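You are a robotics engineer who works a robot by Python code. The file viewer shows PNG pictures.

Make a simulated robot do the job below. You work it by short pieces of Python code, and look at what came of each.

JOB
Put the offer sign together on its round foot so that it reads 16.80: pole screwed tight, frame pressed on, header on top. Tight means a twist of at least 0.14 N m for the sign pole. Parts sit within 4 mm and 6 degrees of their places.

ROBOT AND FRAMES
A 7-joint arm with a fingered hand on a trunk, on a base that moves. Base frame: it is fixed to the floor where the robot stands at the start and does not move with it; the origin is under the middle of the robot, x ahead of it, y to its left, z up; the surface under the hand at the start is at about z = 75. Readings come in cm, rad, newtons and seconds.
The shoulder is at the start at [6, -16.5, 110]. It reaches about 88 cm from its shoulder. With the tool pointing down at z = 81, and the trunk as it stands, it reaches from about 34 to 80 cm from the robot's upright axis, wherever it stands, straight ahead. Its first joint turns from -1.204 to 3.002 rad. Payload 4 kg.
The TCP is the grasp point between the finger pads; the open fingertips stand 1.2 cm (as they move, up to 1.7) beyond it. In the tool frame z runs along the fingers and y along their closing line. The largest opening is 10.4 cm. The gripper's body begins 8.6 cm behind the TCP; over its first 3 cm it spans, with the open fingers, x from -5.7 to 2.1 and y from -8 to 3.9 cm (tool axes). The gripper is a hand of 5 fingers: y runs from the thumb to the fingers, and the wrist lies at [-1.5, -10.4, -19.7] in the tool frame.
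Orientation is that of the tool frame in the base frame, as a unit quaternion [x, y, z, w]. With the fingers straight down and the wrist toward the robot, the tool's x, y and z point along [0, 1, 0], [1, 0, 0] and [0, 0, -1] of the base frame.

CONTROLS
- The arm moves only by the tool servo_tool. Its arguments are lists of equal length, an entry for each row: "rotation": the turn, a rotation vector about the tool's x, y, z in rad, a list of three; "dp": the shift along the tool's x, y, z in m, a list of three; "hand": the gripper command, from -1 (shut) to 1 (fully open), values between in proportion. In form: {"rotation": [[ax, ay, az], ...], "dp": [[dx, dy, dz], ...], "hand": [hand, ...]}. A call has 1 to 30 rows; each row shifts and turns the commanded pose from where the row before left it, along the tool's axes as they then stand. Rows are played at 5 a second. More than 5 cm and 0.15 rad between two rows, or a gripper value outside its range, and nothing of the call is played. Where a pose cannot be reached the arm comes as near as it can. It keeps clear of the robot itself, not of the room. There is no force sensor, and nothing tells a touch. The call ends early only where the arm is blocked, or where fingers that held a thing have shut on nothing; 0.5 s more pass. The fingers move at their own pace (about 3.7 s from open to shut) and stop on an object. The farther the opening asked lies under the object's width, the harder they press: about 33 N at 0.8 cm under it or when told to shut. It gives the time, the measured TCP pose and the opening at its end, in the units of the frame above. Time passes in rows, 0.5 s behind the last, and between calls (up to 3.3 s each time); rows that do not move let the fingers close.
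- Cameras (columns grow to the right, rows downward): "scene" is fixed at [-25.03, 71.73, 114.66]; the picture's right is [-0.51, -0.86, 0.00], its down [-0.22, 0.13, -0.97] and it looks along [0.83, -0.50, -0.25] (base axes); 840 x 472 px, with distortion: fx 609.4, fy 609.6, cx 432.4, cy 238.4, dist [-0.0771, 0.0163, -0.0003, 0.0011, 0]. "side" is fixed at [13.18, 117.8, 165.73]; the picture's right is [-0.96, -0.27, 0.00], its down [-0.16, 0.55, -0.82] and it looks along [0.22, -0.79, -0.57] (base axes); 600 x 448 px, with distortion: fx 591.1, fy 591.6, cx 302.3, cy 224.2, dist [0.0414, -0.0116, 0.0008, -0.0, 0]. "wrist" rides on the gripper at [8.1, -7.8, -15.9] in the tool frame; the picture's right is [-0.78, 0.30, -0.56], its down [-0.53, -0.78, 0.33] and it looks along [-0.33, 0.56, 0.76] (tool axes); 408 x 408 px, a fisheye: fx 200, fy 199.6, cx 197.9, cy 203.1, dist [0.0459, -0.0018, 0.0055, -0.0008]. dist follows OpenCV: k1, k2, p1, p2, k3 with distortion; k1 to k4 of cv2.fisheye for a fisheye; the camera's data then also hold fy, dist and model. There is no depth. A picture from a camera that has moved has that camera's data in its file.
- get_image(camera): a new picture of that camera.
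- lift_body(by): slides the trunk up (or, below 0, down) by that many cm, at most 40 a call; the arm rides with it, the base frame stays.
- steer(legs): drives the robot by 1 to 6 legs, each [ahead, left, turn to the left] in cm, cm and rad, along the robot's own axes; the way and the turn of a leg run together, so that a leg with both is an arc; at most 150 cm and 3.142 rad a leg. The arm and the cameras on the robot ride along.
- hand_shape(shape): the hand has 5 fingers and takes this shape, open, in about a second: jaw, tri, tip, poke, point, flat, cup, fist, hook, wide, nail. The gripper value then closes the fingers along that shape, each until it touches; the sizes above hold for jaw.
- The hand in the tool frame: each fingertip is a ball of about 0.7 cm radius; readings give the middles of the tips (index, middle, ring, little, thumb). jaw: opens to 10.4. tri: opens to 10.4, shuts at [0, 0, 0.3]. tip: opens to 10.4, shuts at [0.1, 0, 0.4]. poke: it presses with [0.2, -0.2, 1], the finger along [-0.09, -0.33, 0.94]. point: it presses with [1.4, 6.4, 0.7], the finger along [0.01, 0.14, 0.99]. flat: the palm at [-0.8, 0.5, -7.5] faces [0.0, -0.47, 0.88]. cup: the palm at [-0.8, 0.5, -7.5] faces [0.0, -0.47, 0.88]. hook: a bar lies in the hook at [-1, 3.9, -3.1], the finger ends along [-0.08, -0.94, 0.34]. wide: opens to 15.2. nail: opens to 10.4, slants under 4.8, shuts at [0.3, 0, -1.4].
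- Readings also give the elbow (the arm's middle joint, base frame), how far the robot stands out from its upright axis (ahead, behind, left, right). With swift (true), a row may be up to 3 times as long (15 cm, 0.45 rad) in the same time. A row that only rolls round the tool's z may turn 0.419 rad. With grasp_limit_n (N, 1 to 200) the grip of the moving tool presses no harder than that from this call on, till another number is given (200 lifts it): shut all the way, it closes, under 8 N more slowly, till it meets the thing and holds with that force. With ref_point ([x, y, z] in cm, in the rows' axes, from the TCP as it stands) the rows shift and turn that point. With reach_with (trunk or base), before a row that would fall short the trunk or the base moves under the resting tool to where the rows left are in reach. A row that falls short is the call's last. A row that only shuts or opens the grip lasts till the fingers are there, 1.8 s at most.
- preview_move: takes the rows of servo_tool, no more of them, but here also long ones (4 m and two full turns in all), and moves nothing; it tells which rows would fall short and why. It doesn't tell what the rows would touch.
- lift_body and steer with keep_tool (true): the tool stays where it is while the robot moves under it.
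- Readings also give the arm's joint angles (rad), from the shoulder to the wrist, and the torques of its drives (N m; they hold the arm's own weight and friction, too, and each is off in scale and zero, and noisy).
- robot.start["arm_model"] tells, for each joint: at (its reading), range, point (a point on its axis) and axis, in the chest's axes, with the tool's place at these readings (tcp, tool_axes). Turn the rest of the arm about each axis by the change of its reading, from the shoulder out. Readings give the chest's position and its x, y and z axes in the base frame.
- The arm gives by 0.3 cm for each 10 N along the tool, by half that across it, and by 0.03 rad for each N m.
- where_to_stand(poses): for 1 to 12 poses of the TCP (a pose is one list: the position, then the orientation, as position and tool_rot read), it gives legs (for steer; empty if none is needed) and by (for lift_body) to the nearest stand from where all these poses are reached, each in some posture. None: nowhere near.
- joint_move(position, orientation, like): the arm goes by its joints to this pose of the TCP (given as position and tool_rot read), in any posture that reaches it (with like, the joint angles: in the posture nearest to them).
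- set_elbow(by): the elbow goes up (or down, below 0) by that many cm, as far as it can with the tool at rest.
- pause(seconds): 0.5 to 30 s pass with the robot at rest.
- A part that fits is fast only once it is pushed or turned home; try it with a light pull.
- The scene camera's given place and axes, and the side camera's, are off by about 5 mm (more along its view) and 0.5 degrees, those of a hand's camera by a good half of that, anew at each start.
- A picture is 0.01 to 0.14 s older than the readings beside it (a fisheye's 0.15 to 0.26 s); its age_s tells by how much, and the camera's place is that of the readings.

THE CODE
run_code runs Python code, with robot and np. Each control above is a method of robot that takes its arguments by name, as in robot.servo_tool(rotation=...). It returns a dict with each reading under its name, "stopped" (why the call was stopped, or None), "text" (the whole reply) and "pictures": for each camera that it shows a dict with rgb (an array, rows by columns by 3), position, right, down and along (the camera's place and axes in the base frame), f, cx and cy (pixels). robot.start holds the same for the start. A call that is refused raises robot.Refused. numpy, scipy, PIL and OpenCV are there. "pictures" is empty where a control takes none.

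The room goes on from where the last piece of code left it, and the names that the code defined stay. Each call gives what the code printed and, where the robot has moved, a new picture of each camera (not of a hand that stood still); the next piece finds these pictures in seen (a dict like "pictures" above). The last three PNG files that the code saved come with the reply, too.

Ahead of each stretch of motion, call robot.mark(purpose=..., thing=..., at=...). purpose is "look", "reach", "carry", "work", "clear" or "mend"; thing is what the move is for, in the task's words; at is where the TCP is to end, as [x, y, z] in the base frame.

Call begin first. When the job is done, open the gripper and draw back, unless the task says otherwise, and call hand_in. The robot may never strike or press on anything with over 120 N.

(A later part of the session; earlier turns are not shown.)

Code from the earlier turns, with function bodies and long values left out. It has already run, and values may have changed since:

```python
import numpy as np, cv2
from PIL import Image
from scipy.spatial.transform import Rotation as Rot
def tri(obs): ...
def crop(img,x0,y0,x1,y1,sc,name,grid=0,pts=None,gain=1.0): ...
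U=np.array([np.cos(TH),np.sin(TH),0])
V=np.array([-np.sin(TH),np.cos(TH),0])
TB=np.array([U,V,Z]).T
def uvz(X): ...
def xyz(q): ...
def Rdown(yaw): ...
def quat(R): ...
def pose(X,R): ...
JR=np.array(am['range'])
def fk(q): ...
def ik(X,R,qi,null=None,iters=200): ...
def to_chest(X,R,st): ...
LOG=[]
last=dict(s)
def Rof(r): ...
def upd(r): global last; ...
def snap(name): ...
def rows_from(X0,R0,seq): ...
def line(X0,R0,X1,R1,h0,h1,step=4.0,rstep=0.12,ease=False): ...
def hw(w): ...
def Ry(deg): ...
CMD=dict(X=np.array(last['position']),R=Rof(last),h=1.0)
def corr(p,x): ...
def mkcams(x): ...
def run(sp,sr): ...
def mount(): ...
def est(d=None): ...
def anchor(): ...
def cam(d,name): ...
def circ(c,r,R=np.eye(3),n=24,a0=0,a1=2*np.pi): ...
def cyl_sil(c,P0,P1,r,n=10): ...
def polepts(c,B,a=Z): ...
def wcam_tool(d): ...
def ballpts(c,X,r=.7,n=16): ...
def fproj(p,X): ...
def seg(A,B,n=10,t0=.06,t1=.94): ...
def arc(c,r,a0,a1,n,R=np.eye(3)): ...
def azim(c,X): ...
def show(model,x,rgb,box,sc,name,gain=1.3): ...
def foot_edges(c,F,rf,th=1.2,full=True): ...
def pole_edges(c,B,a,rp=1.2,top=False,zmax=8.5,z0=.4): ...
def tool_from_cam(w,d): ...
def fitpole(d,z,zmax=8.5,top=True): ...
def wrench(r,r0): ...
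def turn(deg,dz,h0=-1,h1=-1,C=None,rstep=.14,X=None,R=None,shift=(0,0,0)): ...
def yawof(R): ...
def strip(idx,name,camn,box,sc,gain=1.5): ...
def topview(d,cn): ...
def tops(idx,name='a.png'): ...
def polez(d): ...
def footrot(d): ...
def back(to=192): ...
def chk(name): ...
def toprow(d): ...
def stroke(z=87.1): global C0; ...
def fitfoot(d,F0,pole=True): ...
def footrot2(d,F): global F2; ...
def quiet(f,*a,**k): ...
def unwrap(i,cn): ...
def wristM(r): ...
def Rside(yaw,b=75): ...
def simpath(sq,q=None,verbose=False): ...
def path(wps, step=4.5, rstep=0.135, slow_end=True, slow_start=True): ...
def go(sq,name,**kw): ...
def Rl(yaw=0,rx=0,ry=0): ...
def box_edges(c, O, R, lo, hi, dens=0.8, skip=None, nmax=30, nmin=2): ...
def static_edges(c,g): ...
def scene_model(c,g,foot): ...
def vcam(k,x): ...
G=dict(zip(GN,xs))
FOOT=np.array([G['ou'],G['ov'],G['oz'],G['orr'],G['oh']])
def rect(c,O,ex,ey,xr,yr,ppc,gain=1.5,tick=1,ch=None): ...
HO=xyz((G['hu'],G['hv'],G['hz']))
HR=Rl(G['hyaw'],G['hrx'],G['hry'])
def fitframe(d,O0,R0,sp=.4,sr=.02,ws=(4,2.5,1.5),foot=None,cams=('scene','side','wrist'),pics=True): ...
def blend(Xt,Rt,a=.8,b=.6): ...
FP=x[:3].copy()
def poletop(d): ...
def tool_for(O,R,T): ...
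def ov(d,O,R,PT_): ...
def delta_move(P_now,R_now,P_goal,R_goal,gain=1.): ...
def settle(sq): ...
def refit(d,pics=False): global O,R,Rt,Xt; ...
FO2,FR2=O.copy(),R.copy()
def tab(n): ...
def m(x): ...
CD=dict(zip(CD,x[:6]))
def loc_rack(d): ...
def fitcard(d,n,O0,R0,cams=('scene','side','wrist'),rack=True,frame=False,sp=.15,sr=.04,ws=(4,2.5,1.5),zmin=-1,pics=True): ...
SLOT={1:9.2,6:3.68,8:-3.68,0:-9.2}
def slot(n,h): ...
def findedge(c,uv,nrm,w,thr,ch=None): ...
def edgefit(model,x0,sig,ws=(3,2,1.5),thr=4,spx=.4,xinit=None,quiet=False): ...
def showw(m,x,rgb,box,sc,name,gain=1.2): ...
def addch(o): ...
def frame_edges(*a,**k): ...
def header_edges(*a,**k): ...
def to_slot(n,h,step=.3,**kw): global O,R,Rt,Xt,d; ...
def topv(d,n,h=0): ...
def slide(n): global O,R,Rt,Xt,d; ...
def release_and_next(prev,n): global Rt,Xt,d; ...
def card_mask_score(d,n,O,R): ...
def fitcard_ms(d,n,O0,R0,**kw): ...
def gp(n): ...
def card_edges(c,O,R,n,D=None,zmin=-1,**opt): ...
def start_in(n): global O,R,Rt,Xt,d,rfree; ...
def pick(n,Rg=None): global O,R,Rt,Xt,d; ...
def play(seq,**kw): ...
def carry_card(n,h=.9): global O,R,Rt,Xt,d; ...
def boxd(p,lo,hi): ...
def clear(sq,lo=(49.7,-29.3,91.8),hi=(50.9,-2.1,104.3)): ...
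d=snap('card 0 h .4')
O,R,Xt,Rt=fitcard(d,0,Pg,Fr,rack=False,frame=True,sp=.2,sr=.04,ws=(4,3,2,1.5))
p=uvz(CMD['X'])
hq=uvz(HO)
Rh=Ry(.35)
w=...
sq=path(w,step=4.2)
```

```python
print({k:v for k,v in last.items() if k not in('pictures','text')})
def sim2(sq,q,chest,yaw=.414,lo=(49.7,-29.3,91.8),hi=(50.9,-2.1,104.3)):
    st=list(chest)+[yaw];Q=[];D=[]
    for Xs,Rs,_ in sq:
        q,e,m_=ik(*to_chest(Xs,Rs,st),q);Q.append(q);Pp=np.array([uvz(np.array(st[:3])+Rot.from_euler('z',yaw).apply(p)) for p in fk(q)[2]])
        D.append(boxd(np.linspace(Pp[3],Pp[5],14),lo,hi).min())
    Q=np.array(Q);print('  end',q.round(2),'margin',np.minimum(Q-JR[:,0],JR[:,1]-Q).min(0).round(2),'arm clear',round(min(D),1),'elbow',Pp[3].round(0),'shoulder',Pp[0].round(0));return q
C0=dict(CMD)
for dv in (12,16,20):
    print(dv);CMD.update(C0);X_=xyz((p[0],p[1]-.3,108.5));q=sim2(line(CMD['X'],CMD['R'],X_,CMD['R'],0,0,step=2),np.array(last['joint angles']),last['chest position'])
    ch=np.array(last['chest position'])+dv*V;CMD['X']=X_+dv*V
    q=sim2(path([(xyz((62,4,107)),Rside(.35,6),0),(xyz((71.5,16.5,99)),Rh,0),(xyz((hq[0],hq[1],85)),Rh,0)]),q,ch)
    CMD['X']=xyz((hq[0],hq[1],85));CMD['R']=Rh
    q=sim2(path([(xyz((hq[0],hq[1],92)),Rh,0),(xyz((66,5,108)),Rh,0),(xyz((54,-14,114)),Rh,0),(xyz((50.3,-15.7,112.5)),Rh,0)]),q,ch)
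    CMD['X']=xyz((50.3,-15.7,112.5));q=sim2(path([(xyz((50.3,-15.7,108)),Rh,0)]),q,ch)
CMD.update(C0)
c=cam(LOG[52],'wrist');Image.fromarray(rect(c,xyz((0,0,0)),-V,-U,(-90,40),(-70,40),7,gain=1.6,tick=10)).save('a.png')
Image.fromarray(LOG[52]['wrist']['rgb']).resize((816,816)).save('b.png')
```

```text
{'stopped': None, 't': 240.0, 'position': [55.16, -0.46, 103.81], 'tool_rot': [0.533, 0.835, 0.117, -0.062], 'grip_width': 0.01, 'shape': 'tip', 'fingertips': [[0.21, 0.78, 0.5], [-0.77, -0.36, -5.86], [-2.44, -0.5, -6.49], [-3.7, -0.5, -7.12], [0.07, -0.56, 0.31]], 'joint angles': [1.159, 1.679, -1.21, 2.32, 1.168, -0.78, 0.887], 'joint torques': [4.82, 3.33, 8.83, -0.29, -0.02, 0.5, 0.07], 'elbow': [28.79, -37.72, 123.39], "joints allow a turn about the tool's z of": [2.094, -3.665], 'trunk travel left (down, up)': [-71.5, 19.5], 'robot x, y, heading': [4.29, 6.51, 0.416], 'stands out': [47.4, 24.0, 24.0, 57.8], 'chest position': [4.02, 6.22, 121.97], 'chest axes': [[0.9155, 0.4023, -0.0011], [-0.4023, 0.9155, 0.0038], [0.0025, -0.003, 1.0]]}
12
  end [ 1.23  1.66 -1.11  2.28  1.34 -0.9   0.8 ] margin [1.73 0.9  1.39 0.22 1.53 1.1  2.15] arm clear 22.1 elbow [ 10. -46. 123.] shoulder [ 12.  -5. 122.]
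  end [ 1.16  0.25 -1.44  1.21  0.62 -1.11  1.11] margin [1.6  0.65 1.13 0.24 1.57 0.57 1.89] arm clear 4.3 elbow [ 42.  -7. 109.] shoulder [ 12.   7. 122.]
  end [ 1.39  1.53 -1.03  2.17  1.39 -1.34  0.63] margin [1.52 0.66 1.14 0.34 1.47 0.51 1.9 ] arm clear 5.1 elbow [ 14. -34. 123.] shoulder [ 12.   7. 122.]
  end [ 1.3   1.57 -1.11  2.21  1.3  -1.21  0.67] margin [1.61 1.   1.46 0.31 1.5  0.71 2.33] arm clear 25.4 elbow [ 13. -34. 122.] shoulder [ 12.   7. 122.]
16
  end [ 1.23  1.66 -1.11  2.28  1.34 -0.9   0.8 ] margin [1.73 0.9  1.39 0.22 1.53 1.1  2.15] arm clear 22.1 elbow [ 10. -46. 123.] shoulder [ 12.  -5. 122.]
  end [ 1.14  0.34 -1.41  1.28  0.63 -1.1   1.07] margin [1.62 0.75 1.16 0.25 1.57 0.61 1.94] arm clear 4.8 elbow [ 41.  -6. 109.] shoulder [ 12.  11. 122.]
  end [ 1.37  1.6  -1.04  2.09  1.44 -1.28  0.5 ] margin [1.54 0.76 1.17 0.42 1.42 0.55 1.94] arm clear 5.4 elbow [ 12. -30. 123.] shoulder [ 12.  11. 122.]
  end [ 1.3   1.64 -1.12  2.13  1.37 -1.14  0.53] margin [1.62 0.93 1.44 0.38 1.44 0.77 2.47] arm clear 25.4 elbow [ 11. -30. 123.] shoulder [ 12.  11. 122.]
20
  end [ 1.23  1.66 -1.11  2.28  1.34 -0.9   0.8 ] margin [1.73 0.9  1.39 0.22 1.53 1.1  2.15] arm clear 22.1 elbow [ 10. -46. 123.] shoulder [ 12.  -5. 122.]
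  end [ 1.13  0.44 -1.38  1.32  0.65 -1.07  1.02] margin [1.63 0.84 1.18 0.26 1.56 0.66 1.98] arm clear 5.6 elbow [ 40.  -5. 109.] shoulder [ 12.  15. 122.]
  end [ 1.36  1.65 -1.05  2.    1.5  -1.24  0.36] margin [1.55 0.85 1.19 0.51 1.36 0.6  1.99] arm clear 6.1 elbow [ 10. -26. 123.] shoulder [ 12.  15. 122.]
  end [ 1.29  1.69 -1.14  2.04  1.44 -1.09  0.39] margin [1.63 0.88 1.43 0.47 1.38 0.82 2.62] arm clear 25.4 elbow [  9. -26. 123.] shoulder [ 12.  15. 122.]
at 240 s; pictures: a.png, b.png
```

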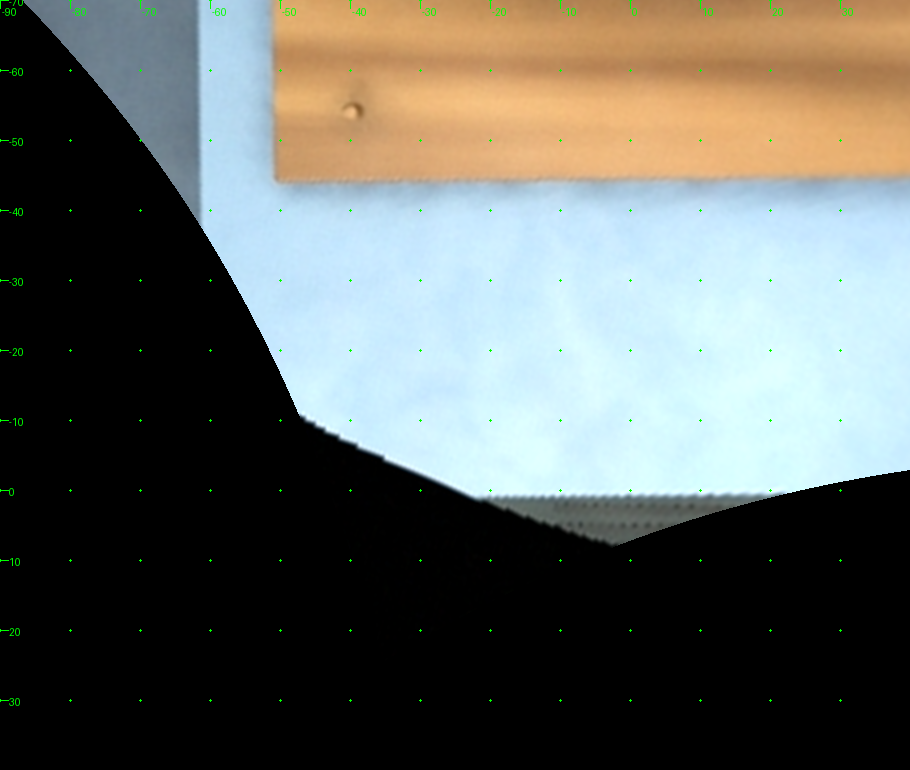

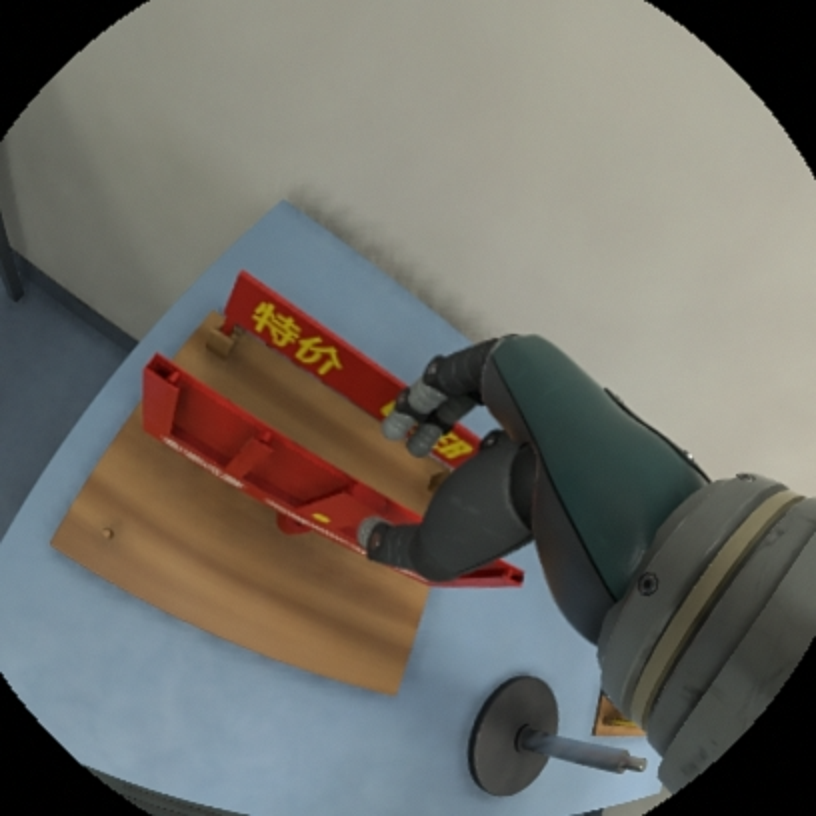

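```python
def armpts(q,chest,yaw=.414): return np.array([uvz(np.array(chest)+Rot.from_euler('z',yaw).apply(p)) for p in fk(q)[2]])
def elbow_by(q,by):
    X,R_,Pp,_=fk(q);z0=Pp[3][2];q=q.copy()
    for it in range(400):
        x,Rr,Pp,Aa=fk(q)
        if abs(Pp[3][2]-z0)>=abs(by): break
        J=np.vstack([np.cross(Aa,x-Pp).T/30,Aa.T]);nv=np.linalg.svd(J)[2][-1]
        if (fk(q+nv*1e-3)[2][3][2]-Pp[3][2])*by<0: nv=-nv
        q=ik(X,R_,q+nv*.015)[0]
    return q
import io,contextlib
for dz,dv,eb,b in [(0,0,0,0),(5,0,0,0),(0,0,0,-15),(0,0,6,0),(0,0,10,0),(5,0,6,0),(5,0,10,0),(10,15,0,0),(10,20,0,0),(12,25,0,0),(5,0,6,-10)]:
    print('dz',dz,'dv',dv,'elbow',eb,'lean',b);CMD.update(C0);Rh=Rside(.35,b)
    q=np.array(last['joint angles']);ch=np.array(last['chest position'])+dv*V+[0,0,dz];CMD['X']=CMD['X']+dv*V+[0,0,dz]
    if eb: q=elbow_by(q,eb)
    q=sim2(path([(xyz((62,0,109)),Rside(.35,6),0),(xyz((71.5,16.5,99)),Rh,0),(xyz((hq[0],hq[1],85)),Rh,0)]),q,ch)
    CMD['X']=xyz((hq[0],hq[1],85));CMD['R']=Rh
    q=sim2(path([(xyz((hq[0],hq[1],92)),Rh,0),(xyz((66,5,108)),Rh,0),(xyz((54,-14,114)),Rh,0),(xyz((50.3,-15.7,112.5)),Rh,0)]),q,ch)
CMD.update(C0);Rh=Ry(.35);print(JR)
```

```text
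dz 0 dv 0 elbow 0 lean 0
  end [ 1.21 -0.09 -1.52  0.89  0.65 -1.09  1.17] margin [1.51 0.31 1.05 0.21 1.7  0.47 1.81] arm clear 4.8 elbow [ 43.  -8. 110.] shoulder [ 12.  -5. 122.]
  end [ 1.46  1.2  -1.06  2.31  1.26 -1.58  1.02] margin [1.46 0.32 1.06 0.2  1.61 0.38 1.84] arm clear 5.7 elbow [ 25. -44. 122.] shoulder [ 12.  -5. 122.]
dz 5 dv 0 elbow 0 lean 0
  end [ 1.13 -0.15 -1.52  0.75  0.59 -0.99  1.16] margin [1.6  0.26 1.04 0.21 1.74 0.53 1.79] arm clear 7.2 elbow [ 42.  -6. 113.] shoulder [ 12.  -5. 127.]
  end [ 1.35  1.24 -1.13  2.36  1.13 -1.47  1.06] margin [1.55 0.28 1.05 0.16 1.73 0.45 1.83] arm clear 7.8 elbow [ 24. -44. 125.] shoulder [ 12.  -5. 127.]
dz 0 dv 0 elbow 0 lean -15
  end [ 1.25 -0.29 -1.62  0.63  0.65 -1.2   1.05] margin [1.47 0.11 0.94 0.21 1.7  0.42 1.82] arm clear 9.0 elbow [ 42.  -1. 112.] shoulder [ 12.  -5. 122.]
  end [ 1.59  1.05 -1.21  2.33  1.13 -1.8   1.02] margin [1.35 0.13 0.96 0.18 1.73 0.19 1.93] arm clear 9.3 elbow [ 30. -41. 123.] shoulder [ 12.  -5. 122.]
dz 0 dv 0 elbow 6 lean 0
  end [ 1.06 -0.12 -1.19  0.89  0.38 -1.17  1.01] margin [1.43 0.28 1.37 0.21 1.7  0.22 1.99] arm clear 3.6 elbow [ 41.  -7. 106.] shoulder [ 12.  -5. 122.]
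  end [ 0.99  0.97 -0.47  2.31  1.11 -1.88  0.89] margin [1.74 0.29 1.38 0.2  1.75 0.09 2.  ] arm clear 3.9 elbow [ 29. -40. 113.] shoulder [ 12.  -5. 122.]
dz 0 dv 0 elbow 10 lean 0
  end [-1.52  3.41  0.69  0.89  1.45 -0.69  1.46] margin [-0.37 -0.85  1.74  0.21  1.3   1.22  1.47] arm clear 13.2 elbow [ 44.  -3. 122.] shoulder [ 12.  -5. 122.]
  end [-0.3   2.17  0.48  2.31  1.46 -0.93  1.16] margin [-0.33 -0.83  1.76  0.2   1.31  1.08  1.54] arm clear 14.4 elbow [ 19. -40. 140.] shoulder [ 12.  -5. 122.]
dz 5 dv 0 elbow 6 lean 0
  end [ 0.99 -0.18 -1.17  0.75  0.3  -1.05  1.  ] margin [1.42 0.22 1.4  0.21 1.74 0.29 2.  ] arm clear 6.2 elbow [ 40.  -5. 110.] shoulder [ 12.  -5. 127.]
  end [ 0.81  1.01 -0.47  2.36  1.   -1.77  0.89] margin [1.86 0.24 1.41 0.16 1.86 0.18 2.01] arm clear 6.3 elbow [ 26. -41. 115.] shoulder [ 12.  -5. 127.]
dz 5 dv 0 elbow 10 lean 0
  end [-1.68  3.42  0.73  0.75  1.35 -0.68  1.44] margin [-0.53 -0.86  1.73  0.21  1.45  1.22  1.33] arm clear 13.3 elbow [ 44.  -2. 122.] shoulder [ 12.  -5. 127.]
  end [-0.42  2.16  0.44  2.36  1.25 -0.87  1.31] margin [-0.48 -0.84  1.75  0.16  1.44  1.13  1.44] arm clear 14.5 elbow [ 21. -40. 144.] shoulder [ 12.  -5. 127.]
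dz 10 dv 15 elbow 0 lean 0
  end [ 1.02  0.23 -1.46  1.02  0.52 -0.9   1.1 ] margin [1.75 0.63 1.1  0.25 1.72 0.79 1.9 ] arm clear 9.2 elbow [ 40.  -4. 115.] shoulder [ 12.  10. 132.]
  end [ 1.2   1.64 -1.21  2.17  1.23 -1.    0.62] margin [1.7  0.65 1.11 0.35 1.63 0.72 1.91] arm clear 9.8 elbow [ 11. -31. 133.] shoulder [ 12.  10. 132.]
dz 10 dv 20 elbow 0 lean 0
  end [ 1.01  0.34 -1.43  1.09  0.55 -0.86  1.05] margin [1.77 0.74 1.13 0.26 1.7  0.85 1.95] arm clear 9.9 elbow [ 39.  -2. 115.] shoulder [ 12.  15. 132.]
  end [ 1.19  1.7  -1.23  2.05  1.35 -0.92  0.43] margin [1.71 0.77 1.14 0.46 1.51 0.79 1.96] arm clear 10.5 elbow [  9. -26. 134.] shoulder [ 12.  15. 132.]
dz 12 dv 25 elbow 0 lean 0
  end [ 0.97  0.42 -1.42  1.07  0.57 -0.77  0.98] margin [1.81 0.82 1.15 0.27 1.69 0.95 2.02] arm clear 11.9 elbow [ 38.   0. 116.] shoulder [ 12.  20. 134.]
  end [ 1.16  1.73 -1.27  1.92  1.45 -0.82  0.24] margin [1.75 0.84 1.15 0.59 1.41 0.91 2.02] arm clear 12.3 elbow [  8. -21. 136.] shoulder [ 12.  20. 134.]
dz 5 dv 0 elbow 6 lean -10
  end [ 1.05 -0.3  -1.25  0.55  0.28 -1.1   0.97] margin [1.42 0.1  1.31 0.21 1.74 0.28 2.03] arm clear 9.3 elbow [ 40.  -1. 112.] shoulder [ 12.  -5. 127.]
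  end [ 0.94  0.94 -0.63  2.37  0.88 -1.92  0.87] margin [1.79 0.13 1.32 0.14 1.98 0.06 2.04] arm clear 9.5 elbow [ 29. -39. 116.] shoulder [ 12.  -5. 127.]
[[-1.152  2.967]
 [-0.401  2.566]
 [-2.566  2.566]
 [ 0.035  2.513]
 [-2.862  2.862]
 [-2.007  2.007]
 [-3.002  3.002]]
at 240 s; pictures: none, as the robot has not moved
```

```python
for dz,b in [(8,0),(9,0),(10,0),(11,0)]:
    print('dz',dz,'lean',b);CMD.update(C0);Rh=Rside(.35,b)
    q=np.array(last['joint angles']);ch=np.array(last['chest position'])+[0,0,dz];CMD['X']=CMD['X']+[0,0,dz]
    q=sim2(path([(xyz((62,-2,111)),Rside(.35,6),0),(xyz((71.5,16.5,99)),Rh,0),(xyz((hq[0],hq[1],85)),Rh,0)]),q,ch)
    CMD['X']=xyz((hq[0],hq[1],85));CMD['R']=Rh
    q=sim2(path([(xyz((hq[0],hq[1],92)),Rh,0),(xyz((66,5,108)),Rh,0),(xyz((54,-14,114)),Rh,0),(xyz((50.3,-15.7,112.5)),Rh,0)]),q,ch)
    CMD['X']=xyz((50.3,-15.7,112.5));q=sim2(path([(xyz((50.3,-15.7,108)),Rh,0)]),q,ch)
CMD.update(C0); Rh=Ry(.35)
```

```text
dz 8 lean 0
  end [ 1.09 -0.19 -1.53  0.62  0.57 -0.91  1.14] margin [1.63 0.21 1.04 0.22 1.73 0.56 1.79] arm clear 8.9 elbow [ 41.  -4. 115.] shoulder [ 12.  -5. 130.]
  end [ 1.3   1.26 -1.19  2.37  1.04 -1.4   1.08] margin [1.6  0.24 1.04 0.14 1.81 0.5  1.81] arm clear 9.4 elbow [ 23. -44. 128.] shoulder [ 12.  -5. 130.]
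  end [ 1.2   1.26 -1.25  2.37  0.89 -1.32  1.12] margin [1.7  1.3  1.31 0.14 1.87 0.63 1.88] arm clear 25.4 elbow [ 23. -44. 126.] shoulder [ 12.  -5. 130.]
dz 9 lean 0
  end [ 1.08 -0.22 -1.53  0.57  0.56 -0.88  1.13] margin [1.65 0.19 1.04 0.22 1.73 0.58 1.79] arm clear 9.6 elbow [ 41.  -4. 116.] shoulder [ 12.  -5. 131.]
  end [ 1.28  1.26 -1.2   2.37  1.01 -1.38  1.09] margin [1.62 0.22 1.04 0.14 1.84 0.51 1.81] arm clear 10.0 elbow [ 23. -44. 128.] shoulder [ 12.  -5. 131.]
  end [ 1.18  1.26 -1.27  2.37  0.86 -1.3   1.13] margin [1.72 1.3  1.3  0.14 1.9  0.65 1.87] arm clear 25.4 elbow [ 23. -44. 127.] shoulder [ 12.  -5. 131.]
dz 10 lean 0
  end [ 1.06 -0.24 -1.53  0.51  0.56 -0.84  1.12] margin [1.67 0.16 1.04 0.22 1.73 0.6  1.78] arm clear 10.4 elbow [ 40.  -3. 116.] shoulder [ 12.  -5. 132.]
  end [ 1.26  1.26 -1.22  2.37  0.97 -1.36  1.1 ] margin [1.64 0.2  1.04 0.14 1.86 0.53 1.8 ] arm clear 10.6 elbow [ 23. -44. 129.] shoulder [ 12.  -5. 132.]
  end [ 1.16  1.26 -1.29  2.36  0.83 -1.28  1.14] margin [1.74 1.3  1.28 0.14 1.93 0.67 1.86] arm clear 25.4 elbow [ 23. -44. 128.] shoulder [ 12.  -5. 132.]
dz 11 lean 0
  end [ 1.05 -0.27 -1.52  0.44  0.56 -0.8   1.1 ] margin [1.69 0.13 1.04 0.22 1.73 0.61 1.78] arm clear 11.1 elbow [ 40.  -2. 117.] shoulder [ 12.  -5. 133.]
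  end [ 1.23  1.26 -1.23  2.37  0.94 -1.34  1.11] margin [1.66 0.18 1.05 0.14 1.89 0.54 1.8 ] arm clear 11.2 elbow [ 23. -44. 130.] shoulder [ 12.  -5. 133.]
  end [ 1.14  1.26 -1.3   2.36  0.8  -1.26  1.15] margin [1.76 1.3  1.26 0.14 1.97 0.69 1.85] arm clear 25.4 elbow [ 23. -44. 128.] shoulder [ 12.  -5. 133.]
at 240 s; pictures: none, as the robot has not moved
```

```python
blend(Xt,Rt,.5,.4)
robot.mark(purpose='clear',thing='digit card 0',at=(CMD['X']+[0,0,8]).tolist())
play([(CMD['X'],CMD['R'],hw(2.0))])
z0=last['chest position'][2]
r=upd(robot.lift_body(by=8));print(r['chest position'],r['stopped']);CMD['X']=CMD['X']+[0,0,r['chest position'][2]-z0]
print(uvz(np.array(r['position'])-CMD['X']))
HG=HO+HR@[0,0,-1.5]
robot.mark(purpose='reach',thing='header',at=HG.tolist())
assert r['position'][2]>110
r=upd(robot.hand_shape(shape='tri'));CMD['h']=1;print(r['fingertips'],r['joint angles'],r['elbow'])
d=snap('cards done')
crop(d['scene']['rgb'],470,115,575,250,7,'a.png');crop(d['wrist']['rgb'],20,170,230,320,5,'b.png',gain=1.2)
```

```text
t 241.8 stop None uvz [ 49.93 -23.33 103.76] yaw -0.49 zaxis [ 0.126  0.228 -0.965] w 1.96
   err uvz [-0.23 -0.04 -0.17] rot [-0.001 -0.     0.003] q [1.157, 1.677, -1.211, 2.32, 1.168, -0.78, 0.887] tau [5.87, 3.79, 10.06, -1.1, -0.25, 0.78, 0.09] chest z 121.97
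t 243.4 stop None uvz [ 49.94 -23.43 111.59] yaw -0.49 zaxis [ 0.125  0.23  -0.965] w 1.95
[4.1, 6.26, 129.91] None
[-0.218 -0.138 -0.275]
t 244.3 stop None uvz [ 49.93 -23.42 111.64] yaw -0.51 zaxis [ 0.128  0.229 -0.965] w 9.59
[[0.81, 5.79, 0.35], [-0.91, 5.65, 0.4], [-2.52, -0.79, -5.51], [-3.67, -0.88, -6.28], [0.06, -5.94, 0.25]] [1.173, 1.677, -1.223, 2.32, 1.169, -0.784, 0.887] [28.58, -37.97, 131.15]
snap 98 cards done
at 244 s; pictures: scene, wrist, side, a.png, b.png
```

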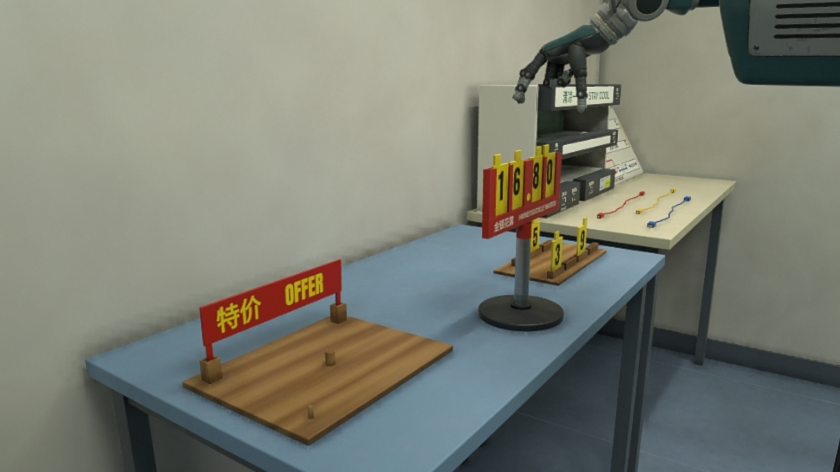

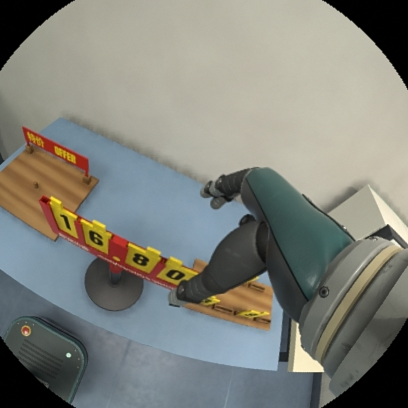

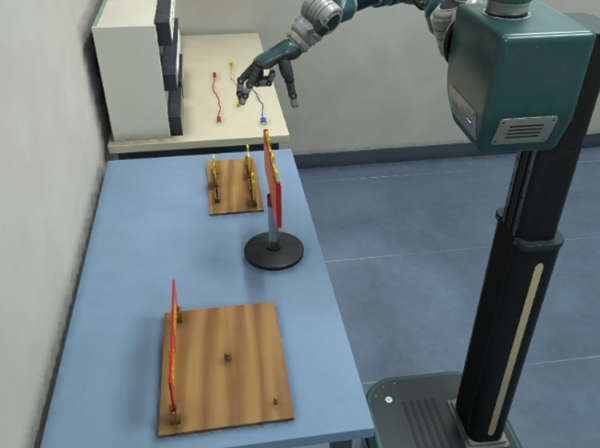

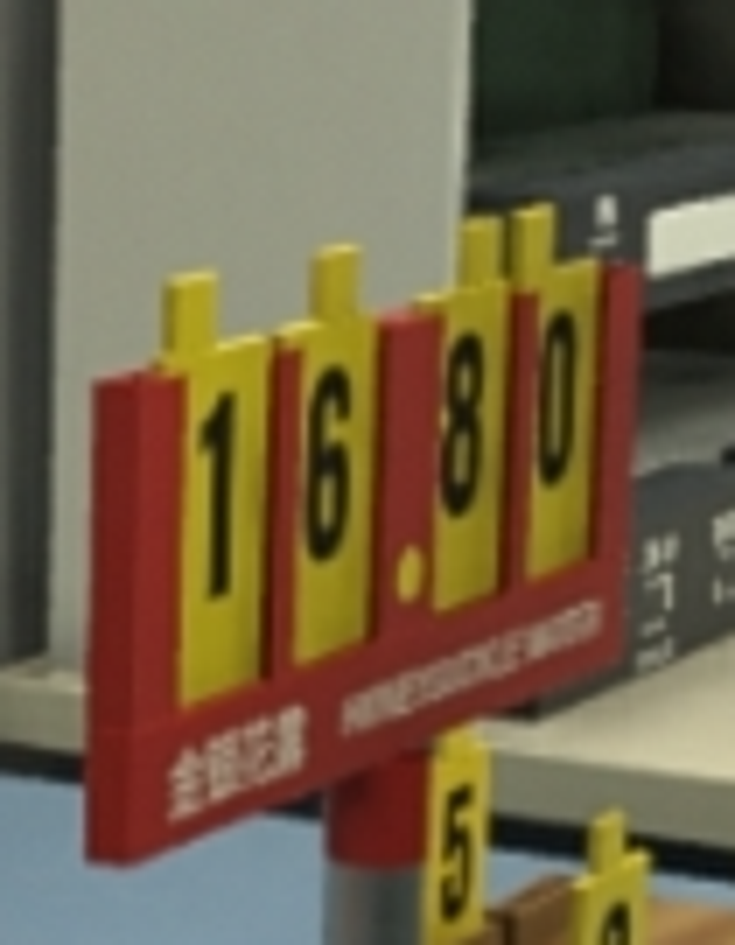

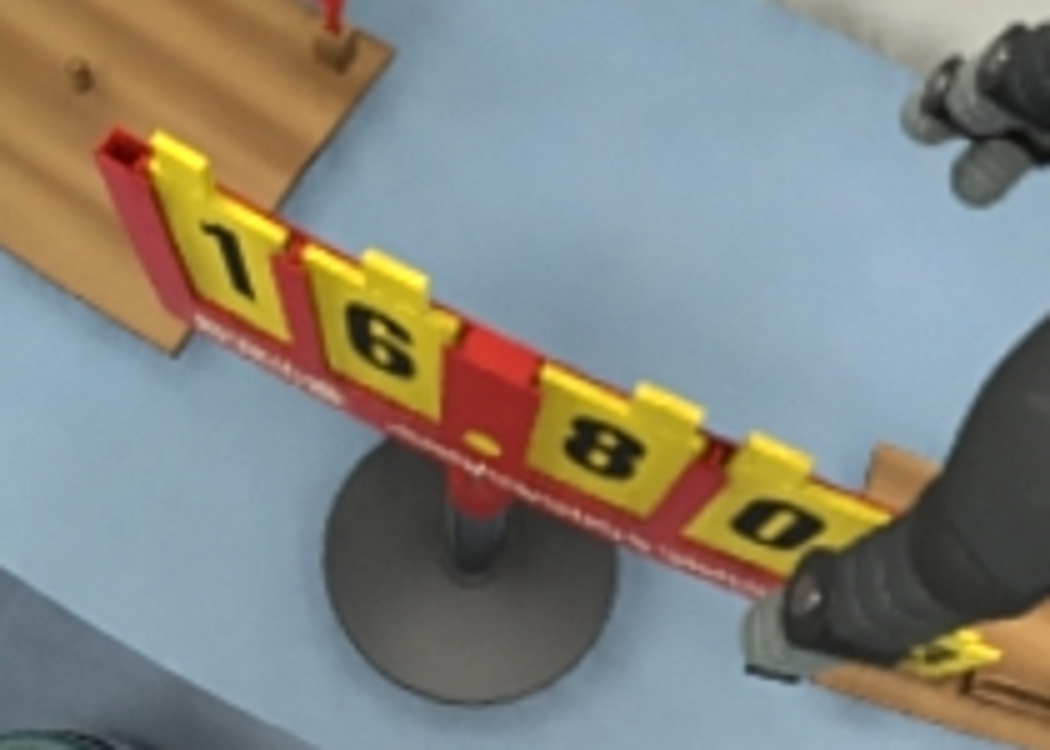

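```python
cs=cam(d,'scene');Image.fromarray(rect(cs,FO2-.15*FR2[:,0],-FR2[:,1],-FR2[:,2],(-16,16),(-4,14),38,gain=1.4,tick=2)).save('a.png')
print(CD)
cw=cam(d,'wrist');ns=[1,6,8,0]
def m(x):
    w=corr(cw,x[:6]);o=static_edges(w,G)+foot_edges(w,xyz(FP),FOOT[3],FOOT[4])+frame_edges(w,FO2,FR2,G)
    for i,n in enumerate(ns):
        O_=FO2+FR2@(np.array([0,SLOT[n],-7.5])+x[6+3*i:9+3*i])
        for c in (w,cs): o+=card_edges(c,O_,FR2,n,None,7.6)
    return o
x,sd=edgefit(m,np.zeros(18),[.15]*3+[.003]*3+[.08,.1,.2]*4,ws=(3,2,1.5),thr=9);print(x[6:].reshape(4,3),sd[6:].reshape(4,3))
```

```text
{'W': np.float64(4.736921288784448), 'T': np.float64(0.29734565422487513), 'H': 7.8, 'w': np.float64(1.7473603621997271), 'h': np.float64(1.5704204760119542), 'k': np.float64(0.3280759659044671)}
edges 211 median px 0.143
[[ 0.045 -0.069 -0.033]
 [ 0.063  0.057 -0.028]
 [ 0.029  0.169  0.068]
 [-0.009 -0.054  0.092]] [[0.022 0.039 0.055]
 [0.025 0.035 0.068]
 [0.024 0.037 0.036]
 [0.033 0.043 0.028]]
at 244 s; pictures: a.png
```

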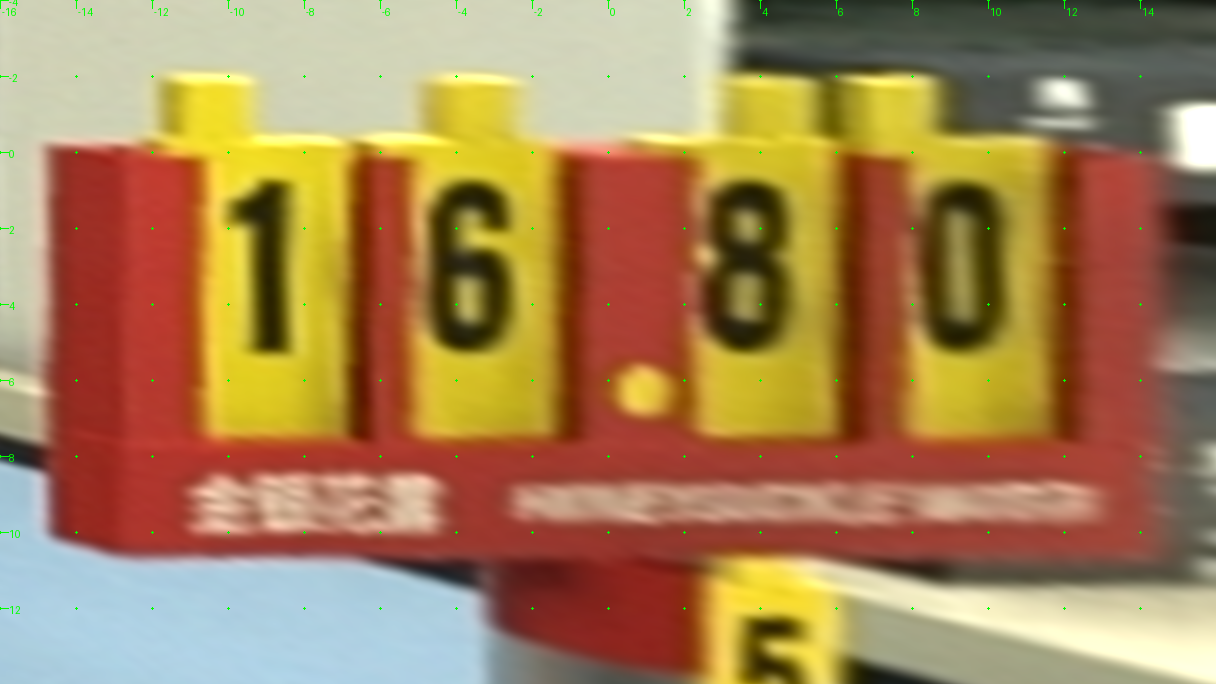

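```python
Rh=Ry(.35);g=uvz(HG)
w=[(xyz((62,-2,110)),Rside(.35,6),hw(6.5)),(xyz((71.3,16.5,98.5)),Rh,hw(3.6)),(xyz((g[0]+.1,g[1],89)),Rh,hw(2.6))]
sq=settle(settle(path(w,step=4.2)));print(len(sq));simpath(sq);print(clear(sq).min(0))
d=go(sq,'over header');print(uvz(last['elbow']),last['fingertips'])
HD=dict(b=12.75,w=.9,T=.34,L=5.3)
def hdr_edges(c,O,R,zmin=-99,D=None):
    D=D or HD;H=G['hH']
    o=[box_edges(c,O,R,(-G['hT']/2,-G['hW']/2,-H),(G['hT']/2,G['hW']/2,0),nmax=(0,36,8),skip=lambda p:(p[:,2]>-.1)&(np.abs(p[:,1])<2.2))]
    for s in (1,-1): o.append(box_edges(c,O,R,(-D['T']/2,s*D['b']-D['w']/2,-H-D['L']),(D['T']/2,s*D['b']+D['w']/2,-H),nmax=(0,3,12),skip=lambda p:(p[:,2]>-H-.45)|(p[:,2]<zmin)))
    return addch(o)
def fithdr(d,O0,R0,sp=.2,sr=.02,ws=(4,2.5,1.5),zmin=-99,frame=False,pics=True,cams=('scene','side','wrist'),sf=1.):
    cs={k:cam(d,k) for k in cams};gl=np.array([0,0,-1.85]);P0=O0+R0@gl
    def pose(x):
        R=Rot.from_rotvec(xyz(x[3:6])).as_matrix()@R0;return P0+xyz(x[:3])-R@gl,R
    def fpose(x): return FO2+xyz(x[12:15]),Rot.from_rotvec(xyz(x[15:18])).as_matrix()@FR2
    def m(x):
        O,R=pose(x);o=[]
        for k,c in cs.items():
            if k=='wrist': c=corr(c,x[6:12]);o+=static_edges(c,G)+foot_edges(c,xyz(FP),FOOT[3],FOOT[4])
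            o+=hdr_edges(c,O,R,zmin)
            if frame:
                fe=[box_edges(c,*fpose(x),(-G['fT']/2,-G['fW']/2,-G['fH']),(G['fT']/2,G['fW']/2,0),nmax=(2,30,14),skip=lambda p:((p[:,2]<-10)&(np.abs(p[:,1])<3))|((p[:,2]>-.1)&(np.abs(p[:,1])<13)))]
                o+=addch(fe)
        return o
    x,sd=edgefit(m,np.zeros(18),[sp]*3+[sr]*3+[.15]*3+[.003]*3+[.03*sf]*3+[.002*sf,.002*sf,.004*sf],ws=ws,thr=8)
    O,R=pose(x);w=corr(cs['wrist'],x[6:12]);d['w']=w;Xt,Rt=tool_from_cam(w,d);d['frame']=fpose(x);d['hdr']=(O,R)
    print('header',uvz(O),'rot',Rot.from_matrix(TB.T@R).as_rotvec().round(4),'sd',sd[:6])
    print('tool',uvz(Xt),round(yawof(Rt),2),(TB.T@Rt)[:2,2],'cmd',uvz(CMD['X']),'grip pt in tool',Rt.T@(O+R@gl-Xt),'rel rot',Rot.from_matrix((Ry(0).T@TB).T@Rt.T@R).as_rotvec())
    if frame:
        Fo,Fr=d['frame'];print('frame d',x[12:18],'rel',Rot.from_matrix(Fr.T@R).as_rotvec(),'\n leg ends in frame',[Fr.T@(O+R@[0,s*HD['b'],-G['hH']-HD['L']]-Fo) for s in (1,-1)])
    if pics:
        for k,nm in zip(cs,('a.png','b.png','c.png')):
            c=w if k=='wrist' else cs[k];uv=fproj(c,O+np.array([[0,b,z] for b in(-14,0,14) for z in (-14,1)])@R.T)
            bx=[max(0,int(uv[:,0].min())-14),max(0,int(uv[:,1].min())-8),int(uv[:,0].max())+14,int(uv[:,1].max())+8]
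            showw(m,x,c['rgb'],bx,max(3,int(1000/max(bx[2]-bx[0],bx[3]-bx[1]))),nm)
    return O,R,Xt,Rt
O,R,Xt,Rt=fithdr(d,HO,HR,sp=.1,sr=.01,zmin=-7.2);print(uvz(HG-Xt))
```

```text
19
end [ 1.15 -0.13 -1.52  0.78  0.6  -1.01  1.16] min|q6| 0.78 max step 0.16 margin [1.64 0.27 1.05 0.19 1.69 0.58 1.78] elbow [ 42.  -6. 116.]
[23.015 10.22   5.059]
t 251.1 stop None uvz [73.06 18.97 89.14] yaw 0.47 zaxis [ 0.003 -0.001 -1.   ] w 2.67
   err uvz [-0.02  0.01  0.14] rot [-0.001 -0.003  0.002] q [1.145, -0.108, -1.511, 0.834, 0.576, -1.037, 1.173] tau [18.14, -1.87, 6.92, 1.41, -0.47, 0.38, 0.09] chest z 129.99
snap 99 over header
[ 42.582  -6.902 115.96 ] [[0.92, 2.04, 0.38], [-0.87, 2.0, 0.37], [-2.52, -0.79, -5.51], [-3.67, -0.88, -6.28], [-0.09, -2.18, 0.26]]
edges 269 median px 0.118
header [72.967 18.981 86.53 ] rot [ 0.001 -0.005  0.006] sd [0.011 0.015 0.01  0.001 0.002 0.001]
tool [73.154 19.033 89.092] 0.45 [-0.     0.001] cmd [73.079 18.959 89.   ] grip pt in tool [-0.052 -0.178  4.413] rel rot [-0.    -0.005 -0.002]
[-0.176 -0.074 -4.068]
at 251 s; pictures: scene, wrist, side, a.png, b.png, c.png
```

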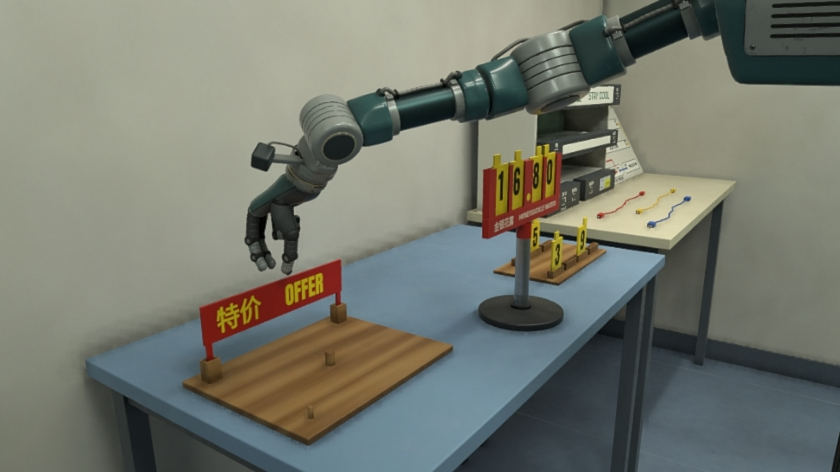

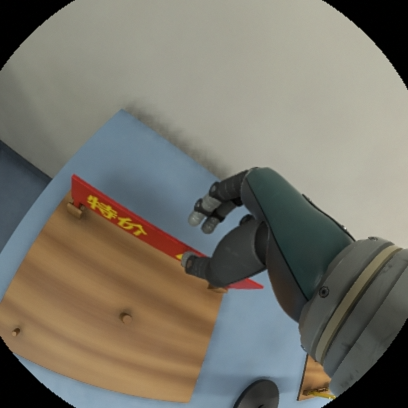

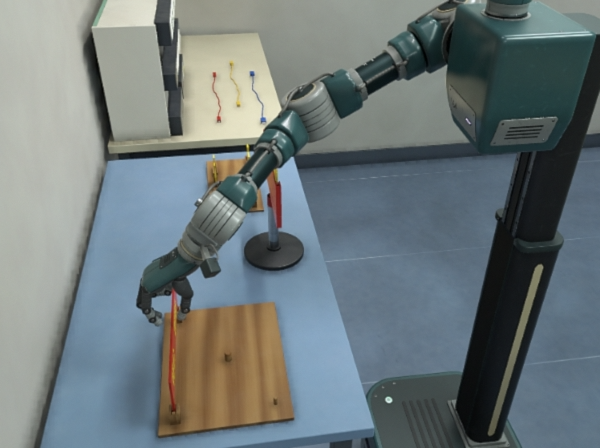

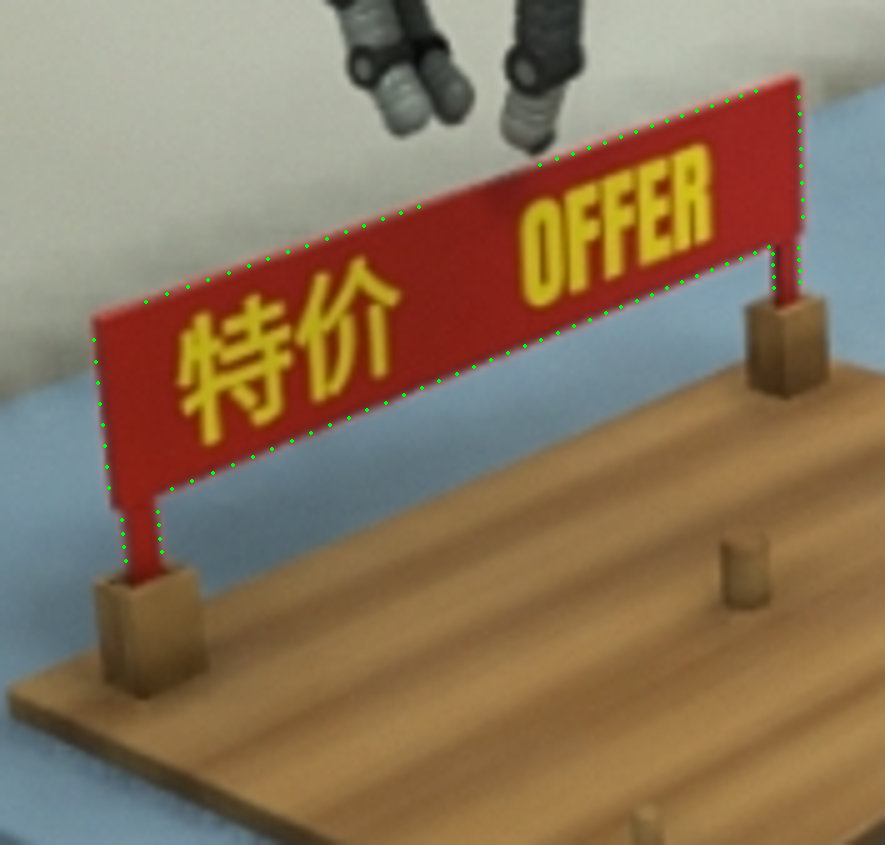

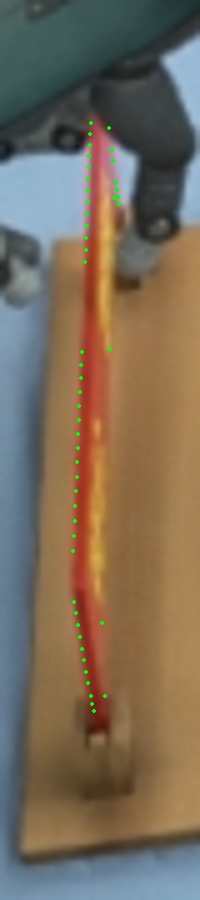

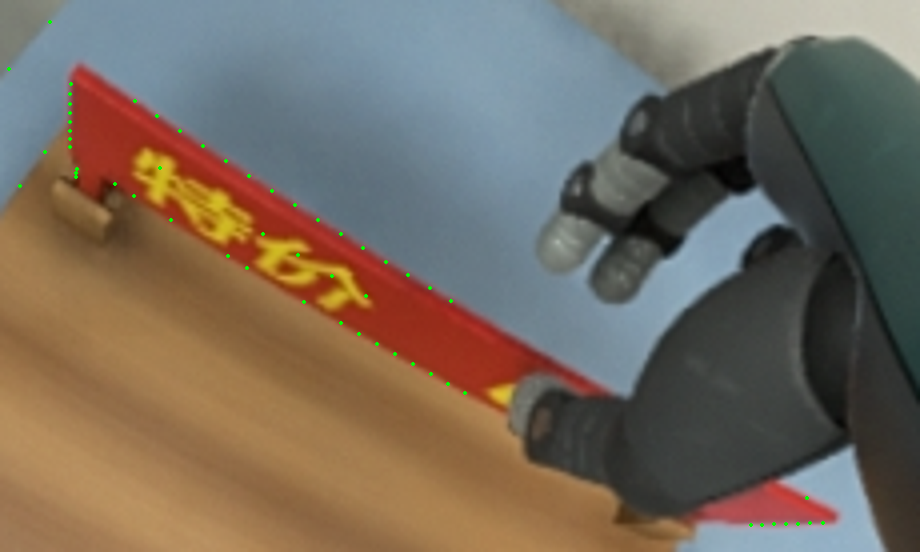

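```python
for i in (54,55,62,63,64): Rr=Rof(LOG[i]['r']);print(i,LOG[i]['name'],round(yawof(Rr),2),(TB.T@Rr)[:,2])
```

```text
54 frame gripped 0.47 [ 0.008 -0.005 -1.   ]
55 frame over pole -1.6 [ 0.    -0.004 -1.   ]
62 socket on -0.45 [ 0.03   0.031 -0.999]
63 frame down -0.39 [ 0.034  0.031 -0.999]
64 frame pressed -0.41 [ 0.047  0.035 -0.998]
at 251 s; pictures: none, as the robot has not moved
```

```python
blend(Xt,Rt,.6,.4)
Rh=Rot.from_rotvec(-.035*V).as_matrix()@Ry(.1);HG=O+R@[0,0,-1.6]+.08*U
d=go(settle(settle(path([(HG,Rh,hw(1.5))],step=1.6))),'at header');print(uvz(last['elbow']),last['fingertips'])
O,R,Xt,Rt=fithdr(d,O,R,sp=.1,sr=.01,zmin=-7.2,pics=False);print(uvz(HG-Xt))
crop(d['wrist']['rgb'],130,180,290,320,6,'a.png',gain=1.2);crop(d['scene']['rgb'],420,40,640,250,4,'b.png')
```

```text
t 252.9 stop None uvz [72.9  18.86 84.79] yaw -0.01 zaxis [ 0.042 -0.002 -0.999] w 1.35
   err uvz [-0.16 -0.13 -0.14] rot [-0.002 -0.007 -0.002] q [1.089, -0.143, -1.578, 0.744, 0.503, -0.939, 1.253] tau [18.22, -1.98, 6.49, 1.19, -0.43, 0.31, 0.12] chest z 129.98
snap 100 at header
[ 41.443  -5.545 114.5  ] [[0.75, 1.36, 0.37], [-0.94, 1.5, 0.38], [-2.52, -0.79, -5.51], [-3.67, -0.8, -6.1], [0.02, -1.55, 0.29]]
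edges 215 median px 0.115
header [72.988 18.979 86.527] rot [ 0.002 -0.     0.008] sd [0.015 0.015 0.011 0.001 0.003 0.001]
tool [72.904 18.97  84.827] -0.1 [ 0.041 -0.002] cmd [73.055 18.982 84.93 ] grip pt in tool [0.013 0.078 0.153] rel rot [0.004 0.041 0.009]
[0.15  0.012 0.103]
at 253 s; pictures: scene, wrist, side, a.png, b.png
```

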